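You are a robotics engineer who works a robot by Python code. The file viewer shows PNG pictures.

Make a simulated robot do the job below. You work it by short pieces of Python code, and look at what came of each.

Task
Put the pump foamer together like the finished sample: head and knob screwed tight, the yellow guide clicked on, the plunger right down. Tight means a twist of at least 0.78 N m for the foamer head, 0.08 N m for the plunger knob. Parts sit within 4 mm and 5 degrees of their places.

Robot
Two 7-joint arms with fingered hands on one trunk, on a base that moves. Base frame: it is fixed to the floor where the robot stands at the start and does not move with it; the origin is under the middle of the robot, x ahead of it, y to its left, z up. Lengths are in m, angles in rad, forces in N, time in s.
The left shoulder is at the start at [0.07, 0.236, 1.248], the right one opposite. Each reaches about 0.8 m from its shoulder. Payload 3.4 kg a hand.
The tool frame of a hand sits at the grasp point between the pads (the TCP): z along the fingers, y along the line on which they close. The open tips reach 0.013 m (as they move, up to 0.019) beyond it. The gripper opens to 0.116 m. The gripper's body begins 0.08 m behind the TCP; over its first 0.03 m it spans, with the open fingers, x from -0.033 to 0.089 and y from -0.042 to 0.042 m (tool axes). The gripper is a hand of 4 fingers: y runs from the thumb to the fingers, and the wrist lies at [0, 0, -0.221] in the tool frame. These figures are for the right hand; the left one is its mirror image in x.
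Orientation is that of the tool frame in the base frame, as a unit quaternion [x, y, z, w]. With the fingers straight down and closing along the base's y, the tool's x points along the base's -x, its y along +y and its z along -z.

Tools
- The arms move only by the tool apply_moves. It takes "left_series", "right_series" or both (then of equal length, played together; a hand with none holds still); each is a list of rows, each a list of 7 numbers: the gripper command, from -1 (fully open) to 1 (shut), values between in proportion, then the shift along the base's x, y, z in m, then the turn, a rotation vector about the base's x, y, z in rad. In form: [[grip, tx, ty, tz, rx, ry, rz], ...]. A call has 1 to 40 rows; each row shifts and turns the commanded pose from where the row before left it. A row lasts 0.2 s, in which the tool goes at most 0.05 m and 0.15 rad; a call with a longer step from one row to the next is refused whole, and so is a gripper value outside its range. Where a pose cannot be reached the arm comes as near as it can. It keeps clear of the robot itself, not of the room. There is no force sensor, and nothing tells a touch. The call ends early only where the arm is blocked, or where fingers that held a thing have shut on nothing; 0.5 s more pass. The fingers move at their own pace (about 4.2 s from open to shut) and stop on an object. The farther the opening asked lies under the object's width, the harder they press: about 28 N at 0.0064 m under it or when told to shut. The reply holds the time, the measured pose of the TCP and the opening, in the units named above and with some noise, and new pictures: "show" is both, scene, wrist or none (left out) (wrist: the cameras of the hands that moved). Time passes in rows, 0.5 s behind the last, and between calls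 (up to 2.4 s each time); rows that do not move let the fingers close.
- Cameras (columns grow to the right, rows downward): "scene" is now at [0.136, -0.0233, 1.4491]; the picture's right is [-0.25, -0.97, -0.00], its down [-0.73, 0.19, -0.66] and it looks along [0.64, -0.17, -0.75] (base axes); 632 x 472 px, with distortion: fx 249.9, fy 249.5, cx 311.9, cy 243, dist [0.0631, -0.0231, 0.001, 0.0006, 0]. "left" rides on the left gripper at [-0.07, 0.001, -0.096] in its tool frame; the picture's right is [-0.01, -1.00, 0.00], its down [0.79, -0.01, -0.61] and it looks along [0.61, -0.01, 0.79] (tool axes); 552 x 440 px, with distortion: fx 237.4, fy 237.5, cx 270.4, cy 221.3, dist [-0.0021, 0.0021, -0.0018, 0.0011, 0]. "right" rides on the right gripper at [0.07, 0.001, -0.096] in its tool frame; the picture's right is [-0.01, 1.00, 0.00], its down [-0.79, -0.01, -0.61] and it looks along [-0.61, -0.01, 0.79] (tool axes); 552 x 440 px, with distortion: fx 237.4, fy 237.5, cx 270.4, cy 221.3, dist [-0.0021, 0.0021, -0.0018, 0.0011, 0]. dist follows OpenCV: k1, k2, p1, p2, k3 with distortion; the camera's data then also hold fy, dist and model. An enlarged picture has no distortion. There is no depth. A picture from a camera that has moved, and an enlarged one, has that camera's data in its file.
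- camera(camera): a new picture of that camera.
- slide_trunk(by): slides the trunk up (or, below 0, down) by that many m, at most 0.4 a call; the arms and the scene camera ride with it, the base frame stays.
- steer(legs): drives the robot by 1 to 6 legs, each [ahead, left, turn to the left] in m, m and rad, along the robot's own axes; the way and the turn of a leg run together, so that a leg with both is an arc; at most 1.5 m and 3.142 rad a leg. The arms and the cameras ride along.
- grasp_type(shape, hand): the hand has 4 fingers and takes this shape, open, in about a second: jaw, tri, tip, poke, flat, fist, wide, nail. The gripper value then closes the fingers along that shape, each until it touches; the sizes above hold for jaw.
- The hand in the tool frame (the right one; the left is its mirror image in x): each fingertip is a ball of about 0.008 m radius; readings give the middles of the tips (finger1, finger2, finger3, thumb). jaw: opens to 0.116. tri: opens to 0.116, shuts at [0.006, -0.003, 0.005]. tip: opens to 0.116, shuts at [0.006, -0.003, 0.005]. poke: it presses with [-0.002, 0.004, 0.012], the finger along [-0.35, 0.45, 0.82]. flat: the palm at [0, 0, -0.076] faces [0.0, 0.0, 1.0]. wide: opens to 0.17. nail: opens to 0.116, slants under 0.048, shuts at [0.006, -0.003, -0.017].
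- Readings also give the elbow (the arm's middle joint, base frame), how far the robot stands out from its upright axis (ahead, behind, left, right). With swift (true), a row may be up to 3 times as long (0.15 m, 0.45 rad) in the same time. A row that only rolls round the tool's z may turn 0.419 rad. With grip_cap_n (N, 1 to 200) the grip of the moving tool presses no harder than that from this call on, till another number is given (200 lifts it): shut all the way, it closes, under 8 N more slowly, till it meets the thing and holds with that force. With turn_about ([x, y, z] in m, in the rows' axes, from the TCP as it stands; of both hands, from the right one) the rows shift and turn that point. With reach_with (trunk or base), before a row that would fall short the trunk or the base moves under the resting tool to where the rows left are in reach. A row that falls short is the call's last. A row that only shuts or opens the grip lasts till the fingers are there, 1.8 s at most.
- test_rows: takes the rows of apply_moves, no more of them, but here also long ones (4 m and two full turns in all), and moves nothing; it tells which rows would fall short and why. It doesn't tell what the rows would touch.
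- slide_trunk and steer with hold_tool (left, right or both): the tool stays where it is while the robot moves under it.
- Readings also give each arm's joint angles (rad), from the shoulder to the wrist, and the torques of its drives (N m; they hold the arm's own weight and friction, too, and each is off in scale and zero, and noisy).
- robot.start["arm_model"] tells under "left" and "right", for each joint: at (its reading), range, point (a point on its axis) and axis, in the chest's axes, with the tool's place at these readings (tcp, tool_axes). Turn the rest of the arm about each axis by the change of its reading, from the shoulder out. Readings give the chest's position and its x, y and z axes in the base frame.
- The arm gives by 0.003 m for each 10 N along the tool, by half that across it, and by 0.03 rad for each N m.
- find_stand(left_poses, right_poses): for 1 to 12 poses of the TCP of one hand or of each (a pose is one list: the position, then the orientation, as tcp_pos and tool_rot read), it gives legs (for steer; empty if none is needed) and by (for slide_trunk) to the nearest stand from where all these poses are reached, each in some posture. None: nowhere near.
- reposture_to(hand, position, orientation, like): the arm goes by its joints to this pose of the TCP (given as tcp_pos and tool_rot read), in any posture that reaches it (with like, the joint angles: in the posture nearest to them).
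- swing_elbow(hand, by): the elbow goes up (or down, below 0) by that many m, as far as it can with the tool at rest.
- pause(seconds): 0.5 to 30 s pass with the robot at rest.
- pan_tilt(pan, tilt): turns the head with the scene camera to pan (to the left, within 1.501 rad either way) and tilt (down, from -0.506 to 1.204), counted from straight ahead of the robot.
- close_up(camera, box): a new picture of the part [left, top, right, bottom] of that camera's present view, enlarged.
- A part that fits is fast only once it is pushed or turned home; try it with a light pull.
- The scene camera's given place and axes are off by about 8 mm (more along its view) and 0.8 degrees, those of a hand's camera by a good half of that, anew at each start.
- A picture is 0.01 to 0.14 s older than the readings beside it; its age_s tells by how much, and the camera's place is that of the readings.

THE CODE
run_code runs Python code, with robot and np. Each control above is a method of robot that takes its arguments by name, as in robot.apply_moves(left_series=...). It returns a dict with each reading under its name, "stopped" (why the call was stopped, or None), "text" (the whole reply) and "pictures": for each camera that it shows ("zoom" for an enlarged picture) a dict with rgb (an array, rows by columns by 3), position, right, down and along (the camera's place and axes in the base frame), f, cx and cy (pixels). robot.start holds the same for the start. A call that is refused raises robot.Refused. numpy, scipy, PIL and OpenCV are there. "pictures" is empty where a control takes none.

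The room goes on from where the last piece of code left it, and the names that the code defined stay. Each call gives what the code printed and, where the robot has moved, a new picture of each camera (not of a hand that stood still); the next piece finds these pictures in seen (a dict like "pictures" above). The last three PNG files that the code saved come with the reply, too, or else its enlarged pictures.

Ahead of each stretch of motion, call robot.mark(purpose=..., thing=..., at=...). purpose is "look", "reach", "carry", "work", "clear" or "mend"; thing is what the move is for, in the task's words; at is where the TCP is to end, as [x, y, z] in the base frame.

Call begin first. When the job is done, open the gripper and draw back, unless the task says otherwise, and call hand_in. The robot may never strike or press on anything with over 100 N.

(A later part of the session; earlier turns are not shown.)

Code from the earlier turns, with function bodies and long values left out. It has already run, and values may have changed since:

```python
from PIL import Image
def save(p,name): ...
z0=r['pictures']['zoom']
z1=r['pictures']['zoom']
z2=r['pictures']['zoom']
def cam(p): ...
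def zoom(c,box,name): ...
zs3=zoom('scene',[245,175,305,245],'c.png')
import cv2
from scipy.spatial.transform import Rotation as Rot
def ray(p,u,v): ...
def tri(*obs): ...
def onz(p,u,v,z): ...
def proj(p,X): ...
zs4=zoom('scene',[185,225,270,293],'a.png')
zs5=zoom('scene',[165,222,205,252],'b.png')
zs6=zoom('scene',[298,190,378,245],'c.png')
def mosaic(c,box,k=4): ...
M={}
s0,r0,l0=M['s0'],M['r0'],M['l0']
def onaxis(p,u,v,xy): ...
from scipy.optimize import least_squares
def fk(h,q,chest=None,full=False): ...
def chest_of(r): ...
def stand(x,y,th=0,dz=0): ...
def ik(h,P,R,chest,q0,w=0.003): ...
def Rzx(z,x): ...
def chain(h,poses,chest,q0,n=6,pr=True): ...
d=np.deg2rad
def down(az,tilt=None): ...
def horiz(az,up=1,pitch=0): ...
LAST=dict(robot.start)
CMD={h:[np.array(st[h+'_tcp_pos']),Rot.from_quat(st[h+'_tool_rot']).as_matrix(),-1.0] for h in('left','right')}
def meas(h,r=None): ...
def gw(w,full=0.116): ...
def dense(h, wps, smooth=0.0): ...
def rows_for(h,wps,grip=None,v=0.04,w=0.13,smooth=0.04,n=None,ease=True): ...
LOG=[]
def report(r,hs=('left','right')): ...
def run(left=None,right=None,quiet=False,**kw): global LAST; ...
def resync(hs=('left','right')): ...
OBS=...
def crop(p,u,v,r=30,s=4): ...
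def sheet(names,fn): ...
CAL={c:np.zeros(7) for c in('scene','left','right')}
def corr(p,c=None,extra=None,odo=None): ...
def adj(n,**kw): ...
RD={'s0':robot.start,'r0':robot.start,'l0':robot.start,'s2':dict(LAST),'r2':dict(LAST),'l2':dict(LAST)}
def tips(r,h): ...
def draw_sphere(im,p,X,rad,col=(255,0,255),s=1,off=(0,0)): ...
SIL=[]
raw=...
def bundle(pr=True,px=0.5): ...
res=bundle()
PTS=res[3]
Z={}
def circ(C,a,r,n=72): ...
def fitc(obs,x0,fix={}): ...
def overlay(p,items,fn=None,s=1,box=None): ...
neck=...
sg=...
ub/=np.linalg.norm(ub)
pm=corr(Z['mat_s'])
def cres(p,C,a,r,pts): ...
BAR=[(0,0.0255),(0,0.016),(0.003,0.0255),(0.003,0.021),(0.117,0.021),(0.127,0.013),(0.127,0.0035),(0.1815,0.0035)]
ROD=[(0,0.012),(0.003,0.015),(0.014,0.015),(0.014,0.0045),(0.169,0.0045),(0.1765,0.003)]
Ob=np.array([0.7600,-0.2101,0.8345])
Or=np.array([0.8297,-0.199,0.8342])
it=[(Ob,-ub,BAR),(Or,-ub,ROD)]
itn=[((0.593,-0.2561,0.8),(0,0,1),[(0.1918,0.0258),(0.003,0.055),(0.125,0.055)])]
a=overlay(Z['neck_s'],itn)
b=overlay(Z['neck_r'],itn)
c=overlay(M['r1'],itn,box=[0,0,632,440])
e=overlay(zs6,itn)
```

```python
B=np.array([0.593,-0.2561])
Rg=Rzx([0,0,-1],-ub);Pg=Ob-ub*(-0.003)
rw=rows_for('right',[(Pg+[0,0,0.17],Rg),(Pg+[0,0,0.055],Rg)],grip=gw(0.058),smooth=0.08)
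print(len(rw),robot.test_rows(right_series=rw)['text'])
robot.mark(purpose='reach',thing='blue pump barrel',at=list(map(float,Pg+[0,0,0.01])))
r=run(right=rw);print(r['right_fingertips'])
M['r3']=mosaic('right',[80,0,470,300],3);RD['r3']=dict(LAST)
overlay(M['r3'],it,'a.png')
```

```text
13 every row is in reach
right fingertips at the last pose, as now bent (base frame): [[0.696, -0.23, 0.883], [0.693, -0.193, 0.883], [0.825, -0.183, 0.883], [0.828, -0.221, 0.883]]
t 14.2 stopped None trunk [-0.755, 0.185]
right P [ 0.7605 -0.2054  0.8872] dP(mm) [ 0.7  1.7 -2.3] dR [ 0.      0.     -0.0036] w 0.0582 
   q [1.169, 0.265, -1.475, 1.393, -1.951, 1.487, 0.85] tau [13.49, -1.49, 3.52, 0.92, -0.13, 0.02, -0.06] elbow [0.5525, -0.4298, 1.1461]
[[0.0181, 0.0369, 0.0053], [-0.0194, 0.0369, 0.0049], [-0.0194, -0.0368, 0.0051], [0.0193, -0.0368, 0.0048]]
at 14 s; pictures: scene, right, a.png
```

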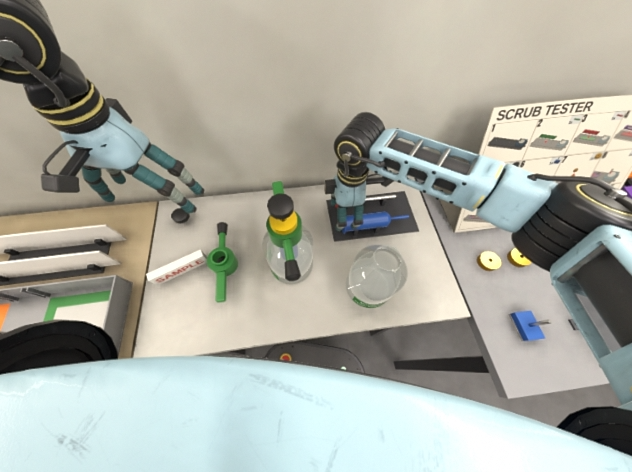

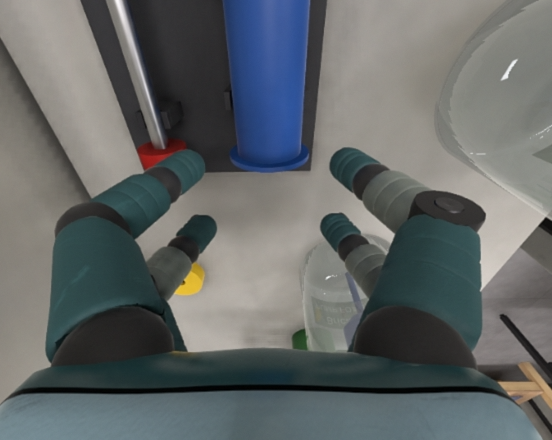

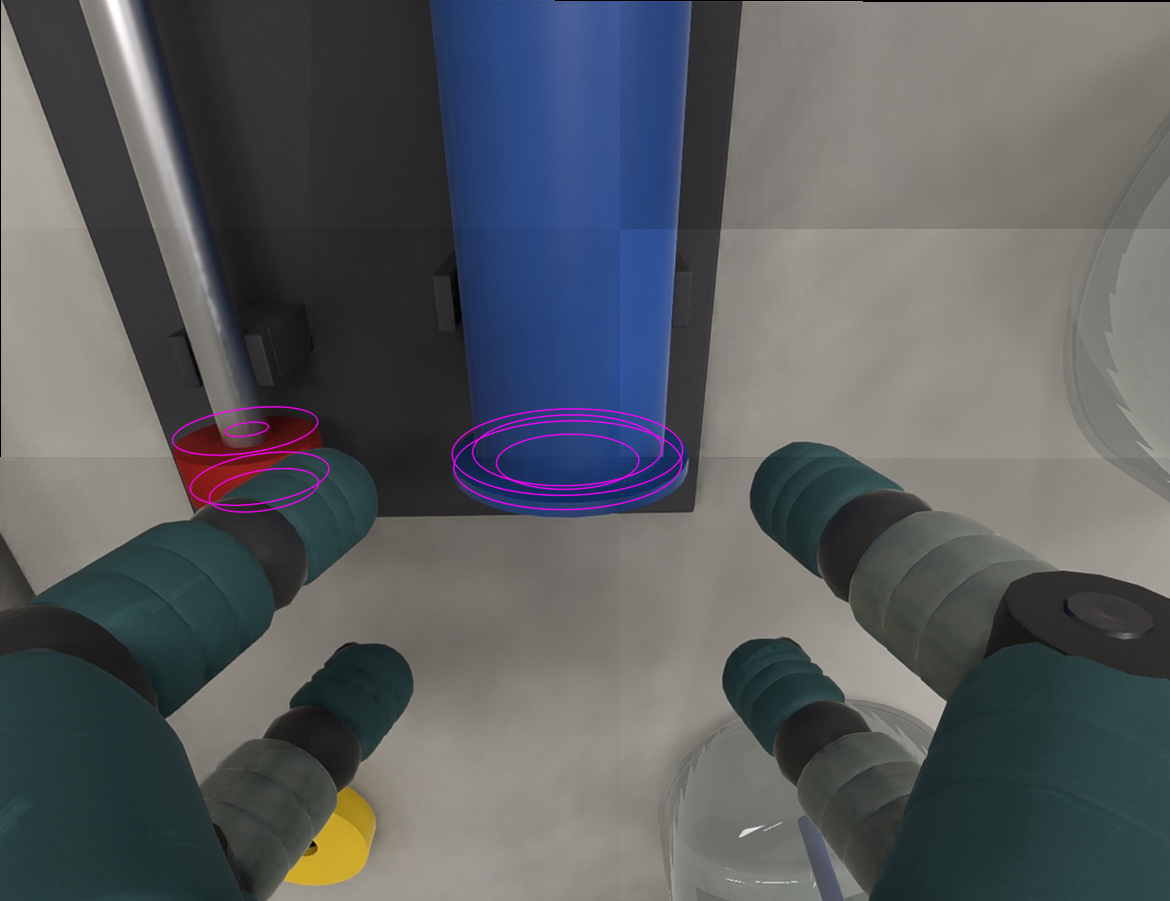

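```python
def hold(g,n=1): return [[float(g),0,0,0,0,0,0]]*n
resync(['right'])
Pg2=Pg+[-0.0005,0.0015,0.0045]
r=run(right=rows_for('right',[(Pg2,Rg)],v=0.02)+hold(gw(0.030),2));print(r['right_fingertips'])
resync(['right'])
robot.mark(purpose='carry',thing='blue pump barrel',at=[0.593,-0.261,1.02])
r=run(right=rows_for('right',[(CMD['right'][0]+[0,0,0.03],None)],v=0.015));print(r['right_fingertips'])
save(mosaic('scene',[320,170,425,250],6),'a.png')
```

```text
t 17.0 stopped None trunk [-0.755, 0.185]
right P [ 0.76   -0.2058  0.8403] dP(mm) [ 0.7 -0.2  1.3] dR [-0.0015  0.0014  0.0048] w 0.0298 
   q [1.107, 0.23, -1.52, 1.293, -1.995, 1.396, 0.806] tau [12.59, -1.01, 2.84, 1.41, 0.34, 0.43, 0.08] elbow [0.5507, -0.4196, 1.1261]
[[0.0189, 0.0245, 0.0041], [-0.0192, 0.007, -0.0009], [-0.019, -0.0059, -0.0009], [0.0187, -0.025, 0.0042]]
t 18.7 stopped None trunk [-0.755, 0.185]
right P [ 0.7603 -0.2086  0.8685] dP(mm) [ 0.3 -2.8 -1.8] dR [ 0.0014  0.0015 -0.    ] w 0.0317 
   q [1.147, 0.258, -1.494, 1.361, -1.965, 1.454, 0.827] tau [14.04, -1.86, 3.5, 0.98, -0.07, 0.04, -0.06] elbow [0.5507, -0.4303, 1.14]
[[0.0189, 0.0263, 0.0055], [-0.0193, 0.0162, 0.0026], [-0.0191, -0.0163, 0.0017], [0.0177, -0.0244, 0.0045]]
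at 19 s; pictures: scene, right, a.png
```

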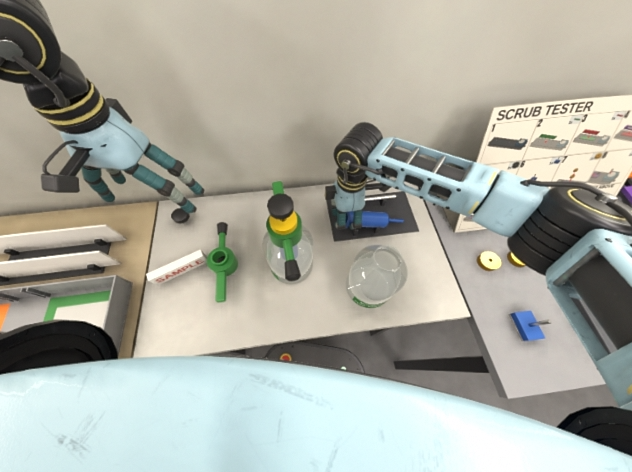

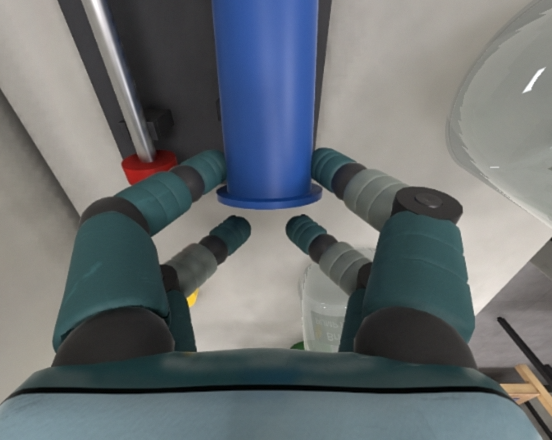

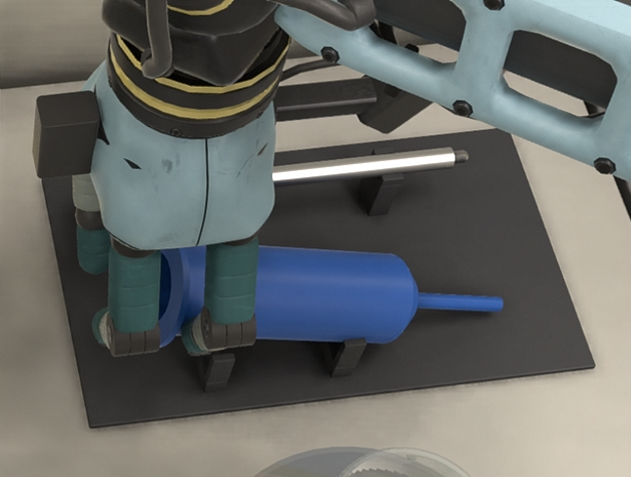

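```python
za=mosaic('scene',[320,170,425,250],6);zb=mosaic('right',[150,0,400,260],3)
P,R=meas('right');pin=P+R@[0.0183,0.001,0.005]
o,dv=ray(corr(za),501,304);nrm=np.cross(ub,[0,0,1]);tip=o+dv*((Ob-o)@nrm)/(dv@nrm)
print(pin,tip,np.linalg.norm(tip-pin),np.degrees(np.arcsin((pin-tip)[2]/np.linalg.norm(tip-pin))))
ax=(tip-pin)/np.linalg.norm(tip-pin);O=tip-ax*0.1825
BAR=[(0,0.026),(0,0.016),(0.003,0.026),(0.003,0.021),(0.118,0.021),(0.128,0.013),(0.128,0.0035),(0.1825,0.0035)]
overlay(za,[(O,ax,BAR)],'a.png',2);overlay(zb,[(O,ax,BAR+[(0.03,0.021),(0.06,0.021)])],'b.png');
```

```text
[ 0.7607 -0.2269  0.8635] [ 0.7728 -0.3849  0.8112] 0.16682637346494916 18.28350380354645
at 19 s; pictures: a.png, b.png
```

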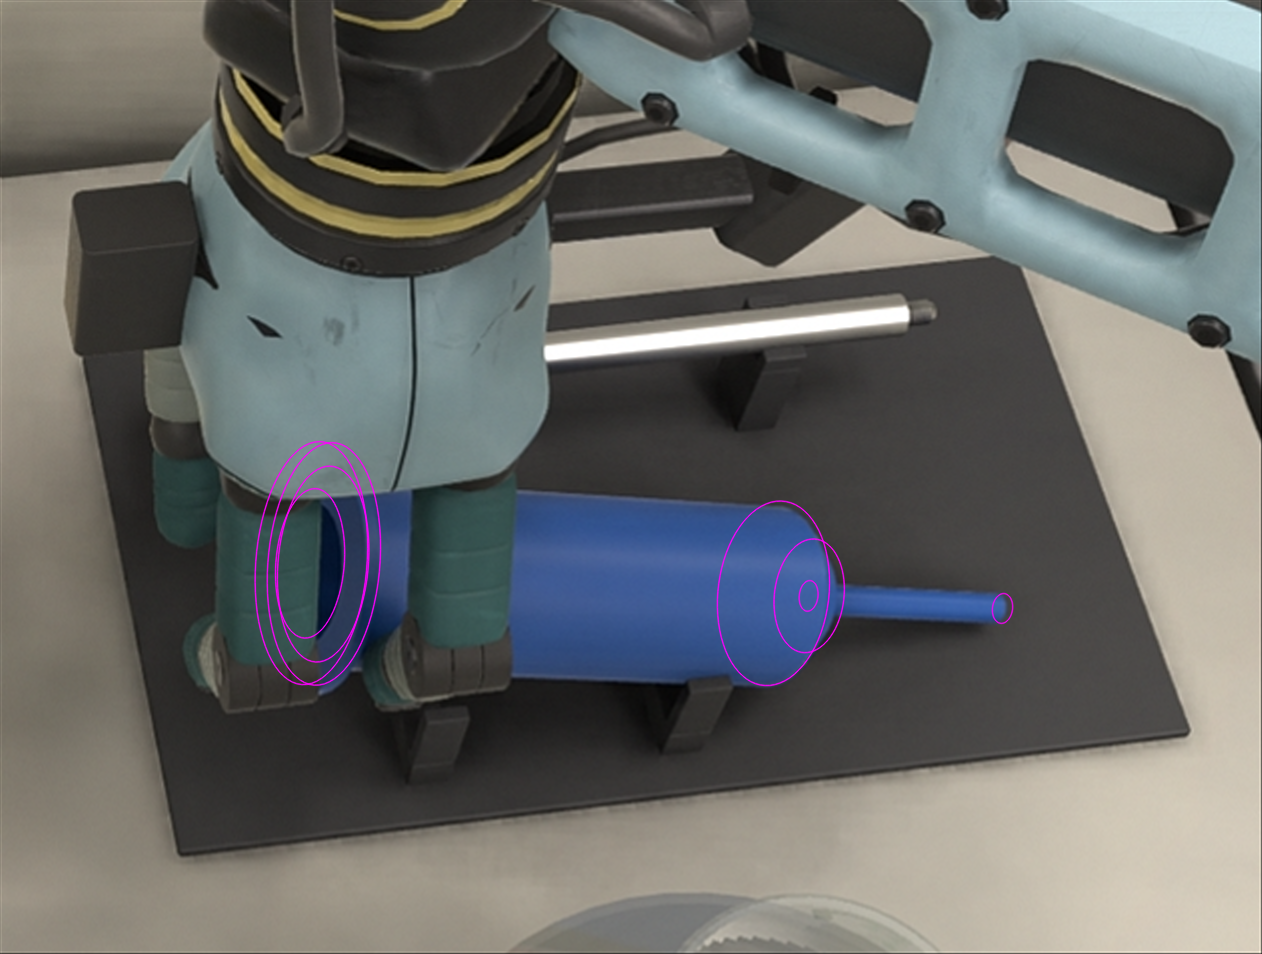

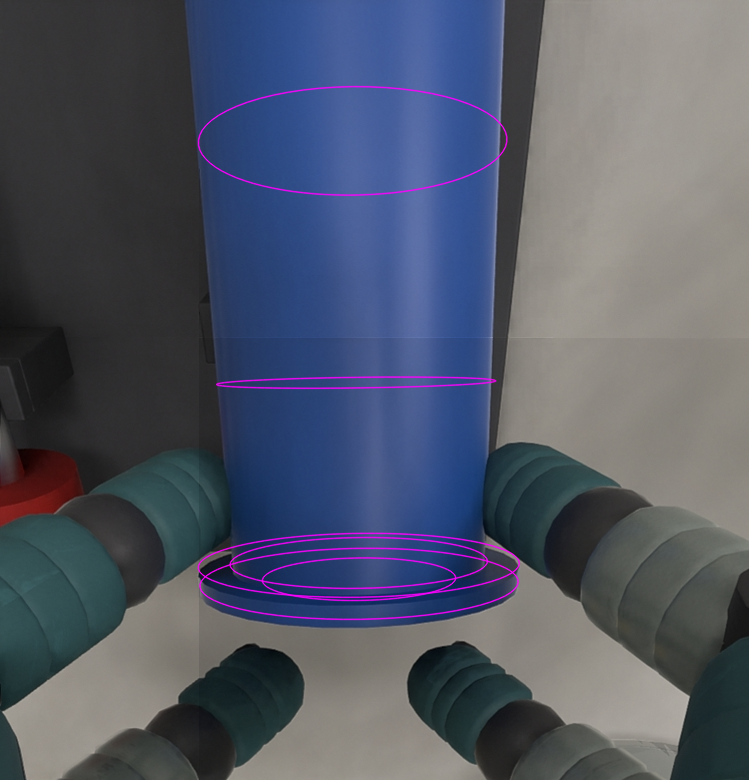

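```python
resync(['right'])
T0=tip.copy();T0[2]=0.8065
pin_t=np.array([0.0183,0.001,0.005]);tax=np.cross(ub,[0,0,1])  # +x-ish: tilt axis
wps=[]
for a,rad,tl in [(30,0.168,2),(40,0.168,4),(50,0.168,6),(60,0.168,8),(70,0.169,10),(79,0.171,12),(86,0.178,14),(89,0.21,15)]:
    pp=T0+rad*(ub*np.cos(d(a))+np.array([0,0,1])*np.sin(d(a)));Rr=Rot.from_rotvec(tax*d(tl)).as_matrix()@Rg
    wps.append((pp-Rr@pin_t,Rr))
rw=rows_for('right',wps,v=0.018,smooth=0.01)
print(len(rw),robot.test_rows(right_series=rw)['text'])
r=run(right=rw);print(r['right_fingertips'])
za=mosaic('scene',[360,130,480,250],4);zb=mosaic('right',[150,0,400,260],3)
P,R=meas('right');pin=P+R@pin_t
itb=[(pin+[0,0,0.018],(0,0,-1),BAR)]
overlay(za,itb,'a.png',2);overlay(zb,itb,'b.png');
```

```text
16 every row is in reach
right fingertips at the last pose, as now bent (base frame): [[0.746, -0.382, 1.018], [0.754, -0.346, 1.031], [0.786, -0.343, 1.031], [0.797, -0.378, 1.018]]
t 22.5 stopped None trunk [-0.755, 0.185]
right P [ 0.7713 -0.3626  1.0285] dP(mm) [-1.   2.2  2.5] dR [-0.0035 -0.0034 -0.0049] w 0.0301 
   q [1.288, 0.728, -1.183, 1.492, -1.567, 1.63, 0.456] tau [14.57, 0.25, 4.0, 0.3, 0.2, -0.08, -0.1] elbow [0.4961, -0.5416, 1.1956]
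[[0.0189, 0.0263, 0.0055], [-0.0193, 0.0184, 0.0032], [-0.0187, -0.0187, 0.0037], [0.0177, -0.0244, 0.0045]]
at 23 s; pictures: scene, right, a.png, b.png
```

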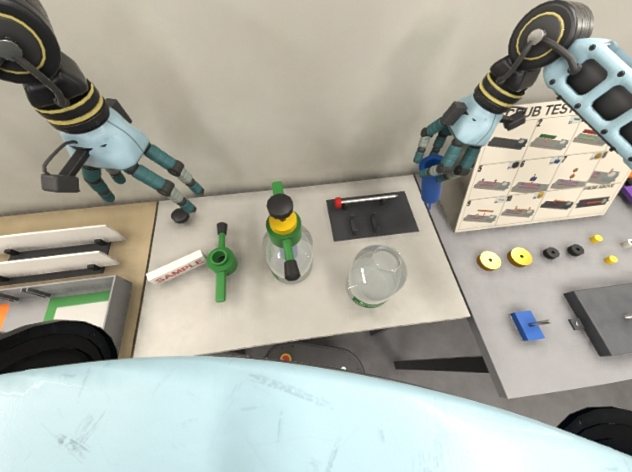

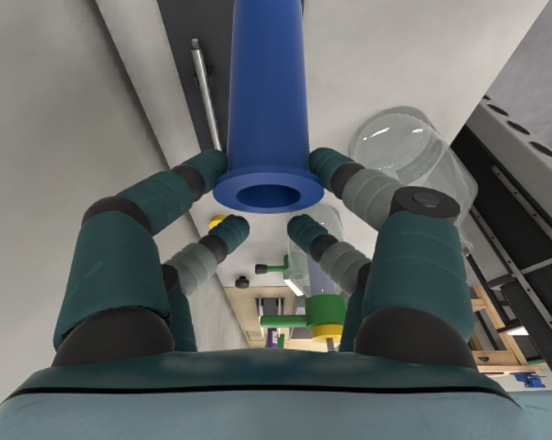

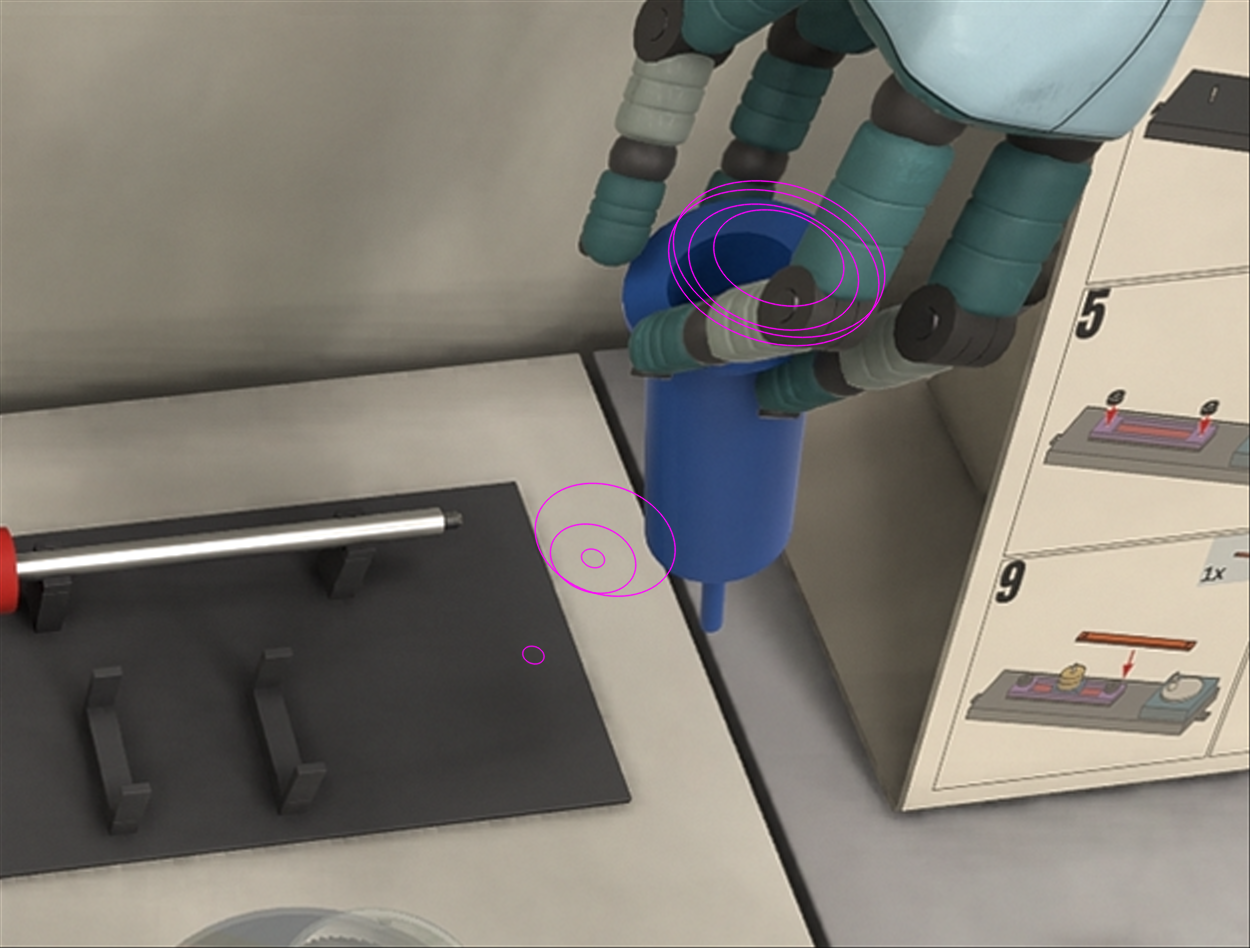

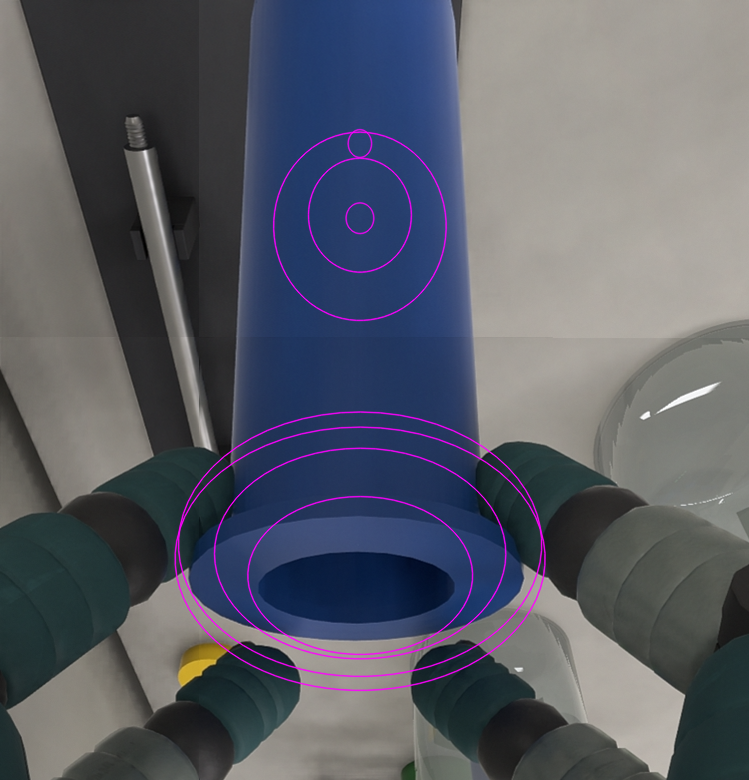

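```python
def fitpose(obs,O0,a0,pr=True,prior=None):
    a0=np.array(a0,float);a0/=np.linalg.norm(a0);b=np.cross(a0,[0.3,0.5,0.81]);b/=np.linalg.norm(b);c=np.cross(a0,b)
    Q={id(p):corr(p) for p,_,_ in obs}
    def ax(x): a=a0+x[3]*b+x[4]*c;return a/np.linalg.norm(a)
    def f(x):
        a=ax(x);O=np.array(O0)+x[:3];out=[]
        for p,(t,r),pts in obs:
            q=Q[id(p)]
            if t is None:   # silhouette of a cylinder
                for u,v in pts:
                    o,dv=ray(q,u,v);n=np.cross(dv,a);n/=np.linalg.norm(n)
                    w=O-o;dist=np.linalg.norm(np.cross(w,a))/np.linalg.norm(np.cross(dv,a))
                    out.append([(abs(w@n)-r)*q['f']/dist if r>0 else (w@n)*q['f']/dist])
            elif r==0: out.append((proj(q,O+a*t)-np.array(pts)).ravel())
            else: out.append(cres(q,O+a*t,a,r,pts))
        if prior: out.append(x[3:5]/prior)
        return np.concatenate(out)
    s=least_squares(f,np.zeros(5),x_scale=0.001,loss='soft_l1',f_scale=2)
    if pr: print('rms',np.sqrt(np.mean(s.fun**2)).round(2),'max',np.abs(s.fun).max().round(1),'sd(mm,mrad)',(1000*np.sqrt(np.diag(np.linalg.pinv(s.jac.T@s.jac)))).round(1))
    return np.array(O0)+s.x[:3],ax(s.x)
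def hv(pts,s=2,off=(0,0)): return [(u/s+off[0],v/s+off[1]) for u,v in pts]
a0=-ub*np.sin(d(25))+np.array([0,0,-1])*np.cos(d(25))
O,ax=fitpose([(za,(0.1825,0),hv([(712,627)])),(za,(0.118,0.021),hv([(645,520),(712,581),(790,530)])),(za,(0,0.026),hv([(622,300),(750,197)])),(za,(0,0.0155),hv([(668,290),(745,232)])),
 (zb,(0,0.026),[(189,572),(524,577),(358,516),(358,639)]),(zb,(0,0.0155),[(258,587),(454,586),(357,552),(357,623)]),(zb,(None,0.021),[(250,40),(456,40),(235,400),(476,400)])],pin-a0*0.018,a0)
print(O,ax,np.degrees(np.arccos(-ax[2])));Ot=R.T@(O-P);at=R.T@ax;print(Ot,at)
overlay(za,[(O,ax,BAR)],'a.png',2);overlay(zb,[(O,ax,BAR)],'b.png');
def align(R,a_t,target):
    a=R@a_t;v=np.cross(a,target);s=np.linalg.norm(v)
    return R if s<1e-9 else Rot.from_rotvec(v/s*np.arctan2(s,a@np.array(target))).as_matrix()@R
Rv=align(R,at,[0,0,-1]);Pv=np.array([*B,0.992+0.1825+0.015])-Rv@Ot;print(Pv,Rv)
chain('right',[('over',Pv,Rv),('in',Pv-[0,0,0.17],Rv)],chest_of(LAST),LAST['right_joint angles']);
```

```text
rms 1.39 max 3.0 sd(mm,mrad) [0.1 0.2 0.2 2.5 1.9]
[ 0.7715 -0.3699  1.0297] [ 0.0268 -0.3744 -0.9269] 22.04888678906614
[ 0.0067  0.0003 -0.0031] [0.5995 0.0016 0.8004]
[ 0.5928 -0.2489  1.1911] [[ 0.0546 -0.9977 -0.0389]
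 [-0.7985 -0.0671  0.5983]
 [-0.5995 -0.0016 -0.8004]]
over [ 1.31  1.04 -0.86  2.2  -0.99  1.51  0.97] err 0.0000 worst 0.0000 elbow [ 0.424 -0.585  1.227]
in [ 0.95  1.15 -1.09  2.28 -1.35  1.2   0.71] err 0.0000 worst 0.0000 elbow [ 0.381 -0.591  1.182]
at 23 s; pictures: a.png, b.png
```

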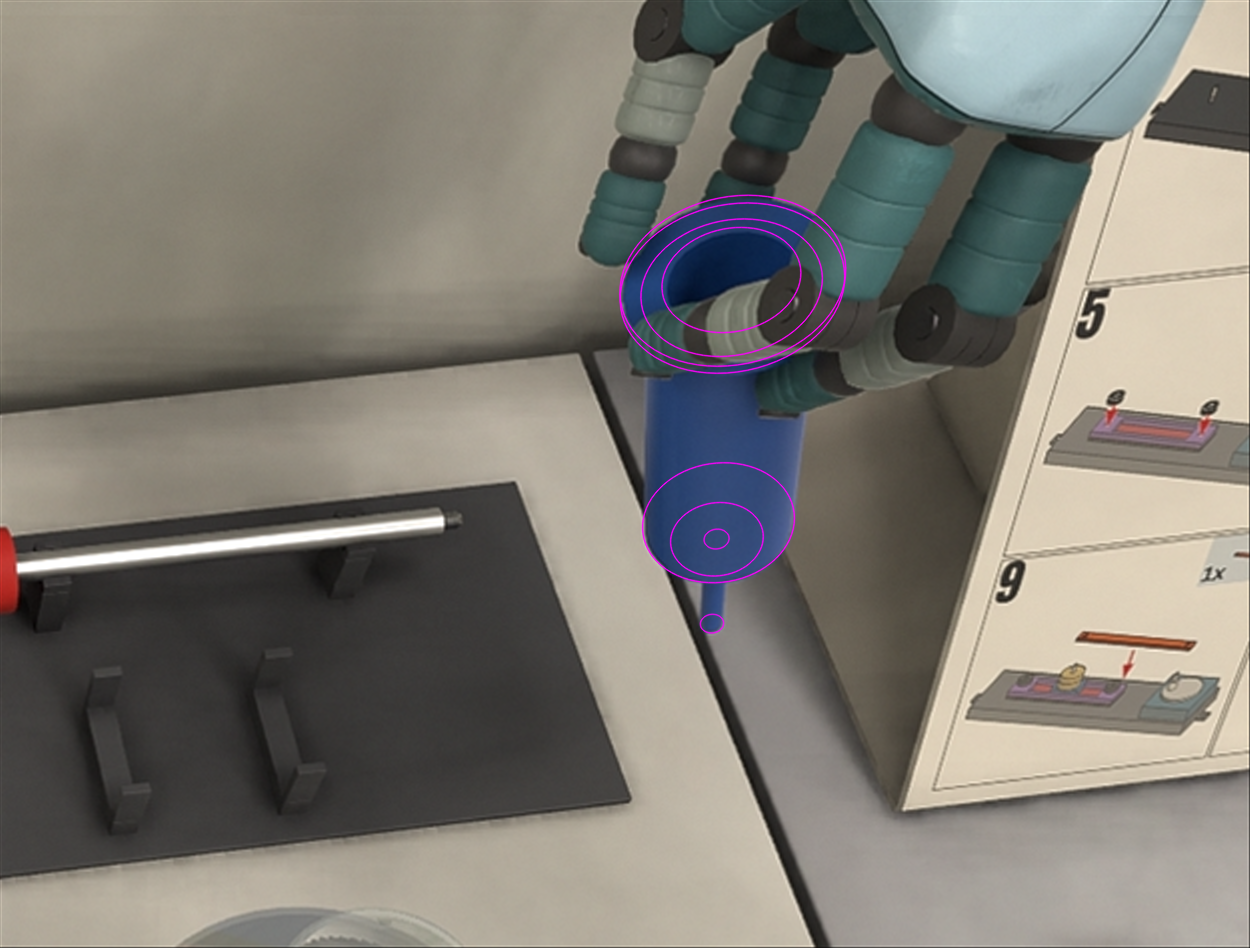

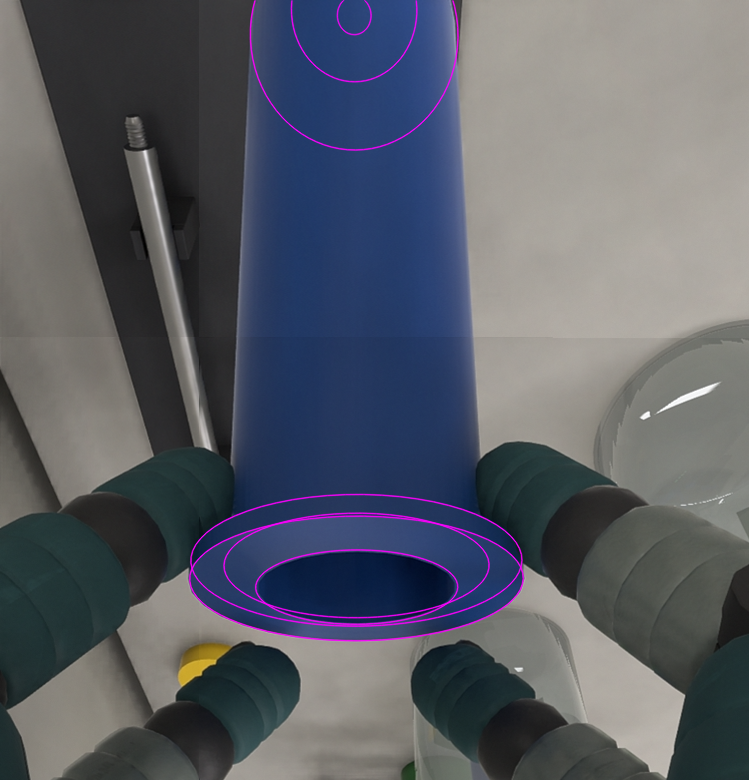

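```python
resync(['right'])
rw=rows_for('right',[((0.715,-0.325,1.195),Rv),(Pv+[0,0,0.005],Rv)],v=0.03,smooth=0.05)
print(len(rw),robot.test_rows(right_series=rw)['text'])
r=run(right=rw);print(r['right_fingertips'])
za=mosaic('scene',[345,170,475,290],4);zb=mosaic('right',[150,0,400,260],3)
P,R=meas('right')
NECK=((*B,0.8),(0,0,1),[(0.1918,0.0258)])
itb=[(P+R@Ot,R@at,BAR),NECK]
overlay(za,itb,'a.png',2);overlay(zb,itb,'b.png');
```

```text
13 every row is in reach
right fingertips at the last pose, as now bent (base frame): [[0.567, -0.263, 1.18], [0.572, -0.234, 1.204], [0.61, -0.231, 1.203], [0.618, -0.259, 1.18]]
t 25.8 stopped None trunk [-0.755, 0.185]
right P [ 0.5931 -0.2495  1.1955] dP(mm) [ 0.3 -0.6 -0.6] dR [ 0.0051 -0.0036  0.0027] w 0.0297 
   q [1.3, 1.025, -0.824, 2.208, -0.99, 1.529, 0.991] tau [9.0, 0.45, 3.18, -1.33, 0.47, -0.51, -0.11] elbow [0.4272, -0.5875, 1.2235]
[[0.0189, 0.0263, 0.0055], [-0.0191, 0.0143, 0.0018], [-0.0193, -0.0132, 0.0018], [0.0177, -0.0234, 0.0047]]
at 26 s; pictures: scene, right, a.png, b.png
```

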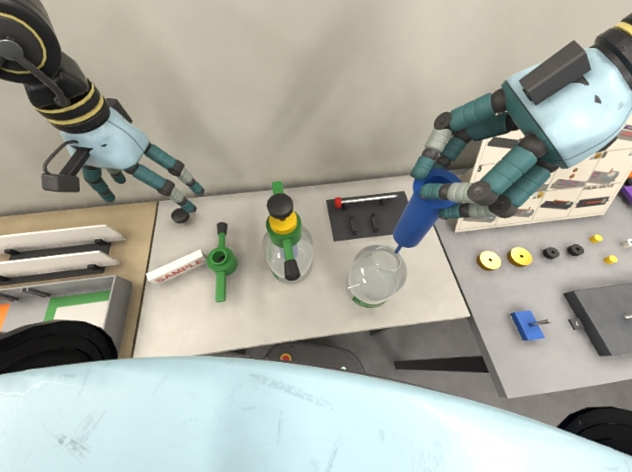

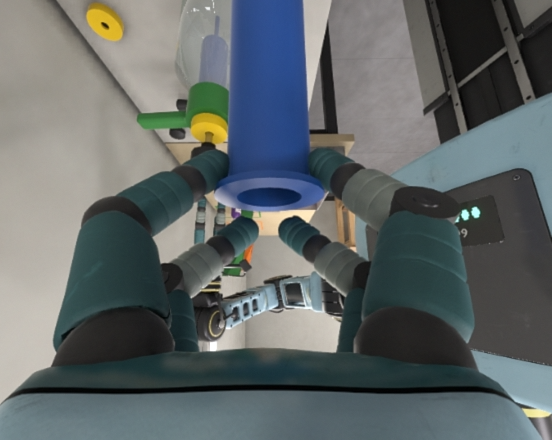

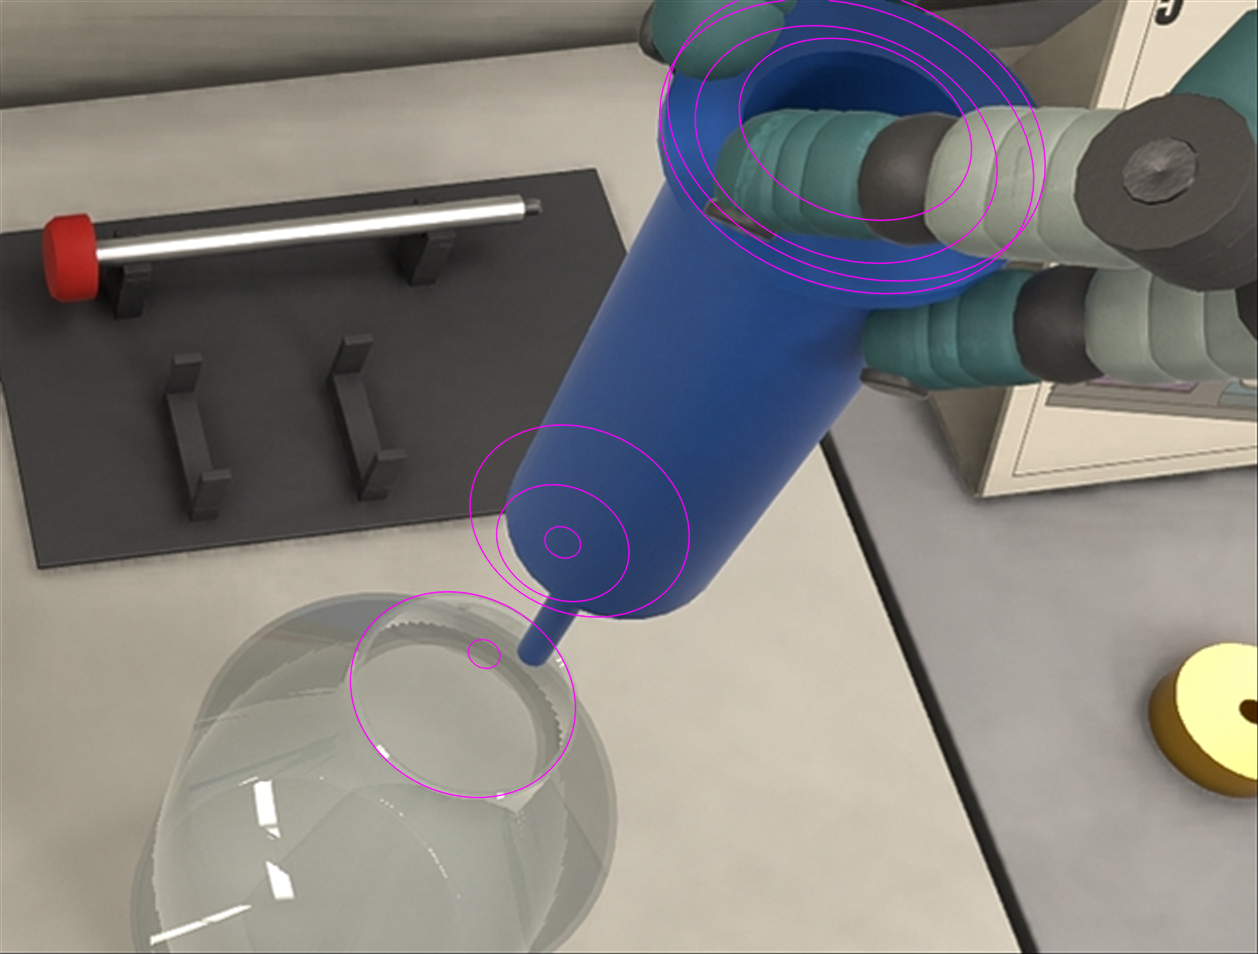

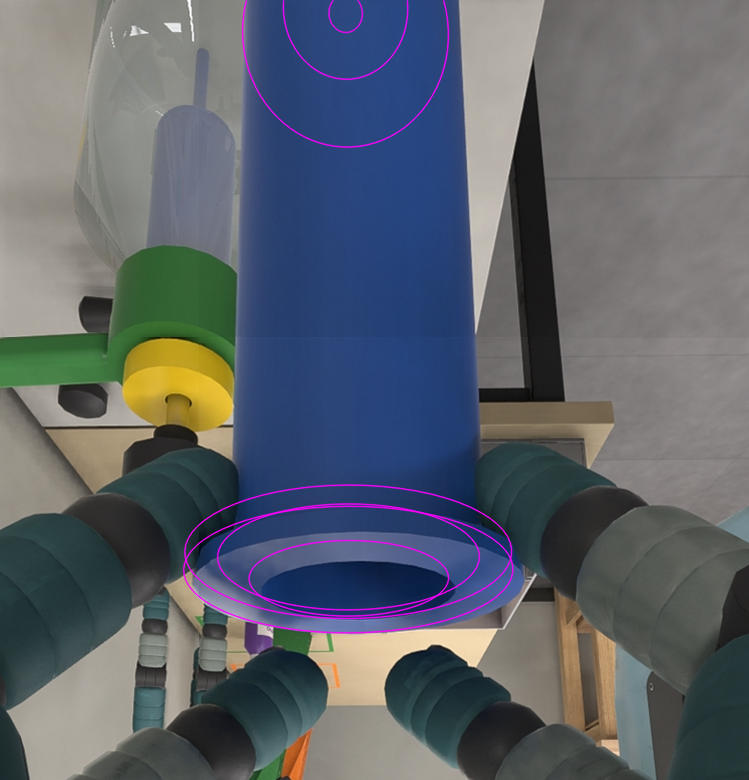

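```python
O,ax=fitpose([(za,(0.1825,0),hv([(533,651)])),(za,(0.118,0.021),hv([(506,510),(540,588),(630,619),(685,603)])),(za,(0.003,0.026),hv([(660,140),(880,308),(770,285)])),(za,(0,0.0152),hv([(850,52),(940,88)])),
 (za,(None,0.021),hv([(660,192),(560,385),(850,402),(730,555)])),
 (zb,(0,0.026),[(194,578),(523,581),(358,532),(358,634)]),(zb,(0,0.0152),[(262,590),(454,590),(357,561),(357,618)]),(zb,(None,0.021),[(244,40),(459,40),(236,430),(477,400)])],P+R@Ot,R@at)
print(O,ax,np.degrees(np.arccos(-ax[2])));at_old=at;Ot=R.T@(O-P);at=R.T@ax;print(Ot,at)
at2=at+(at-at_old)*np.array([0.2,0,0.2]);at2/=np.linalg.norm(at2)
Rv=align(R,at2,[0,0,-1]);Pv=np.array([*B,0.992+0.128+0.008])-Rv@Ot
resync(['right'])
r=run(right=rows_for('right',[(Pv+[0,0,0.045],Rv),(Pv,Rv)],v=0.02,w=0.05,smooth=0.015));print(r['right_fingertips'])
za=mosaic('scene',[345,200,450,290],5);zb=mosaic('right',[150,0,400,260],3)
P,R=meas('right')
itb=[(P+R@Ot,R@at2,BAR),NECK];print(itb[0][:2])
overlay(za,itb,'a.png',2);overlay(zb,itb,'b.png');
```

```text
rms 2.06 max 3.9 sd(mm,mrad) [0.1 0.2 0.1 2.  1.8]
[ 0.5914 -0.2556  1.1951] [ 0.0096 -0.0581 -0.9983] 3.378610884506389
[ 0.005   0.0021 -0.0033] [ 0.6492 -0.0001  0.7606]
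t 27.6 stopped None trunk [-0.755, 0.185]
right P [ 0.595  -0.2523  1.1287] dP(mm) [ 0.3 -2.3 -0.1] dR [ 0.0008  0.0014 -0.001 ] w 0.0311 
   q [1.1, 1.147, -0.899, 2.271, -1.065, 1.349, 0.806] tau [9.31, 1.6, 3.24, -0.46, 0.47, -0.45, 0.0] elbow [0.3902, -0.5958, 1.2043]
[[0.0189, 0.0263, 0.0055], [-0.0189, 0.0187, 0.0034], [-0.0192, -0.0194, 0.0037], [0.0177, -0.0234, 0.0047]]
(array([ 0.5933, -0.2584,  1.1279]), array([-0.0014,  0.0008, -1.    ]))
at 28 s; pictures: scene, right, a.png, b.png
```

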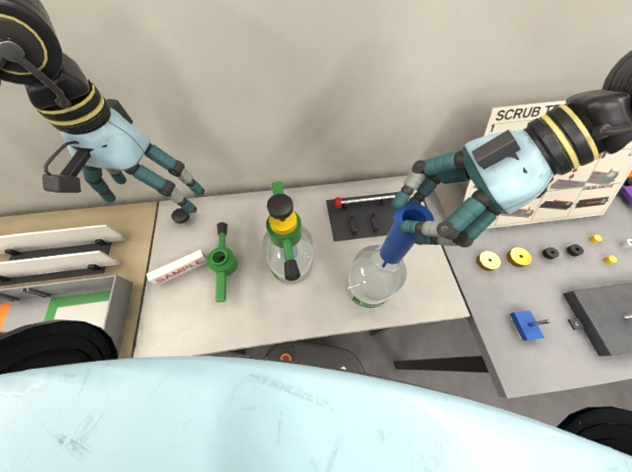

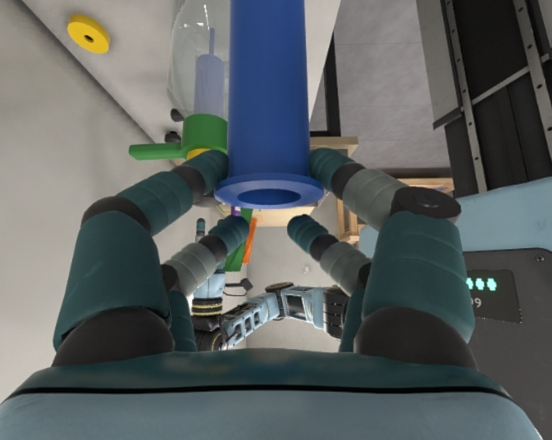

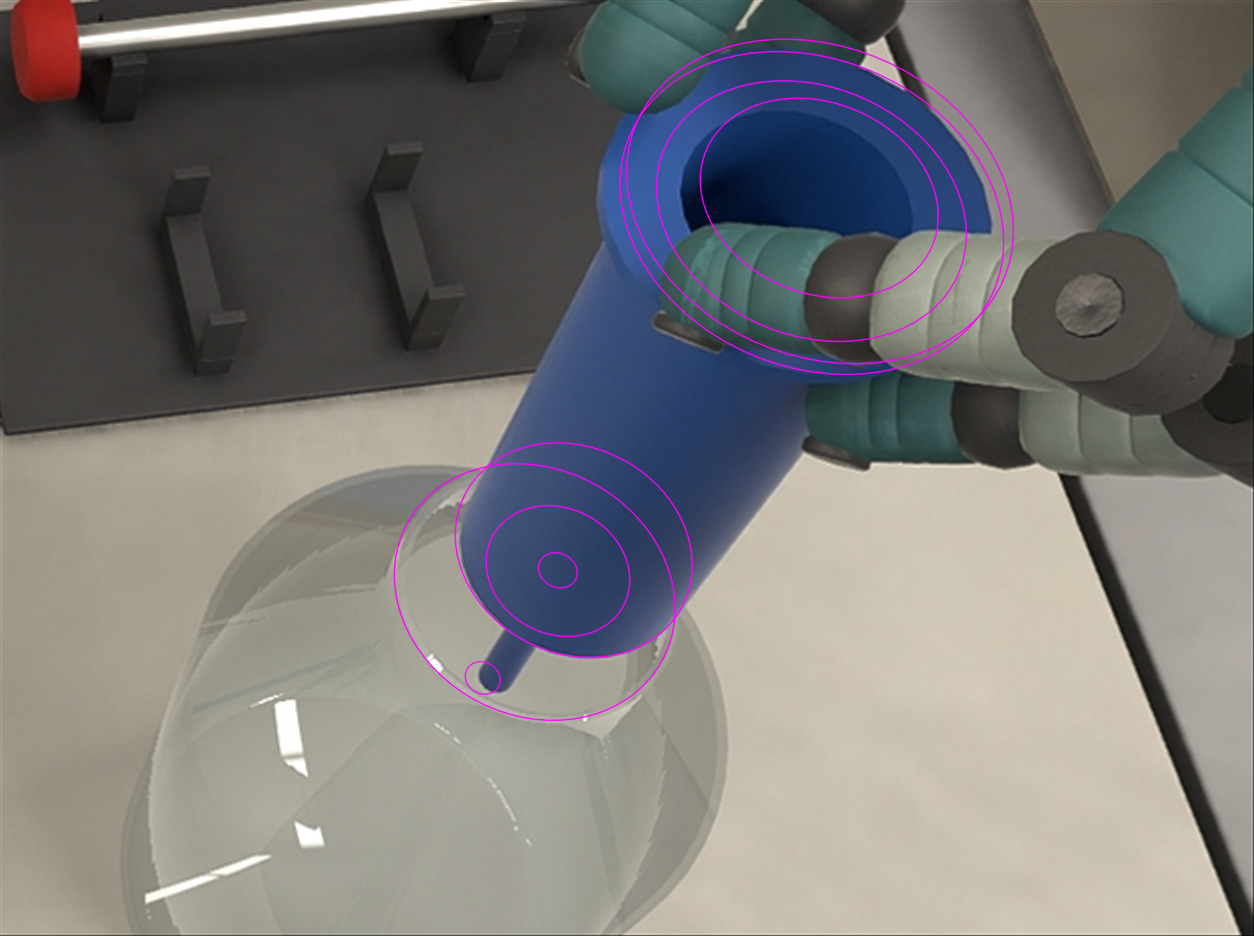

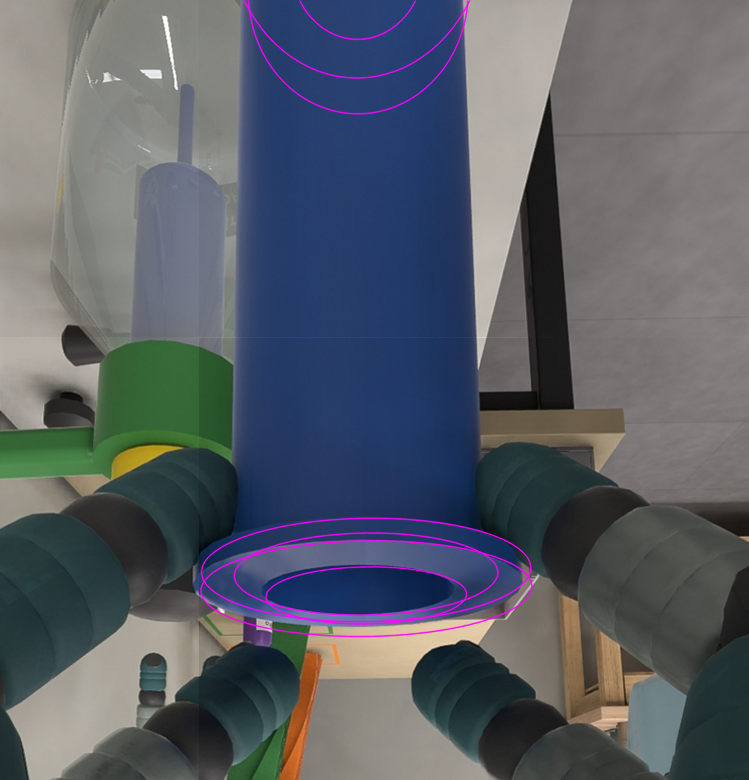

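```python
rr=[robot.camera(camera='right') for i in range(3)]
print(rr[0].keys());print([x.get('right_tcp_pos') for x in rr],[x['pictures']['right']['position'] for x in rr])
RD['r1']=RD['l1']=RD['s1']=LOG[0]
def camR(p): return Rot.from_matrix(np.stack([p['right'],p['down'],p['along']],1)).as_matrix()
MS={'left':[],'right':[]}
for p,rd in [(M[k],RD[k]) for k in('r0','r1','r2','r3','l0','l1','l2')]+[(zb,LAST)]:
    P_,R_=meas(p['cam'],rd);a=R_.T@(p['position']-P_);b=Rot.from_matrix(R_.T@camR(p)).as_rotvec();MS[p['cam']].append(np.r_[a,b]);print(p['cam'],a,b)
O,ax=fitpose([(za,(0.1825,0),hv([(495,677)])),(za,(0.118,0.021),hv([(461,540),(500,622),(590,657),(655,632)])),(za,(0.003,0.026),hv([(598,200),(830,383),(625,275)])),(za,(0,0.026),hv([(770,50),(950,135),(990,225)])),(za,(0,0.0152),hv([(682,190),(780,111),(912,215)])),
 (za,(None,0.021),hv([(600,255),(500,440),(795,465),(710,575)])),
 (zb,(0,0.026),[(194,580),(523,582),(358,540),(358,626)]),(zb,(0,0.0152),[(264,590),(452,590),(357,566),(357,615)]),(zb,(None,0.021),[(240,40),(464,40),(234,430),(478,400)])],P+R@Ot,R@at)
print(O,ax,O+ax*0.12)
```

```text
dict_keys(['stopped', 'text', 'taken', 'pictures'])
[None, None, None] [array([ 0.6022, -0.3672,  1.1532]), array([ 0.6022, -0.3672,  1.1532]), array([ 0.6022, -0.3672,  1.1532])]
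right [ 0.0684  0.0018 -0.0965] [-0.5073 -0.5129  1.5187]
right [ 0.067   0.0012 -0.0954] [-0.5086 -0.5106  1.5193]
right [ 0.0694  0.0015 -0.0928] [-0.5077 -0.5159  1.5202]
right [ 0.0702  0.0017 -0.0963] [-0.5092 -0.5143  1.5182]
left [-0.0702  0.0032 -0.0965] [-0.5084  0.5152 -1.518 ]
left [-0.0708 -0.0009 -0.0955] [-0.5082  0.5132 -1.5163]
left [-0.0691 -0.0008 -0.0963] [-0.5075  0.5107 -1.5191]
right [ 0.0704  0.0007 -0.0943] [-0.5098 -0.5103  1.5197]
rms 2.02 max 4.2 sd(mm,mrad) [0.1 0.1 0.1 1.9 1.6]
[ 0.5941 -0.2561  1.1261] [-0.0004 -0.0305 -0.9995] [ 0.5941 -0.2597  1.0062]
at 28 s; pictures: none, as the robot has not moved
```

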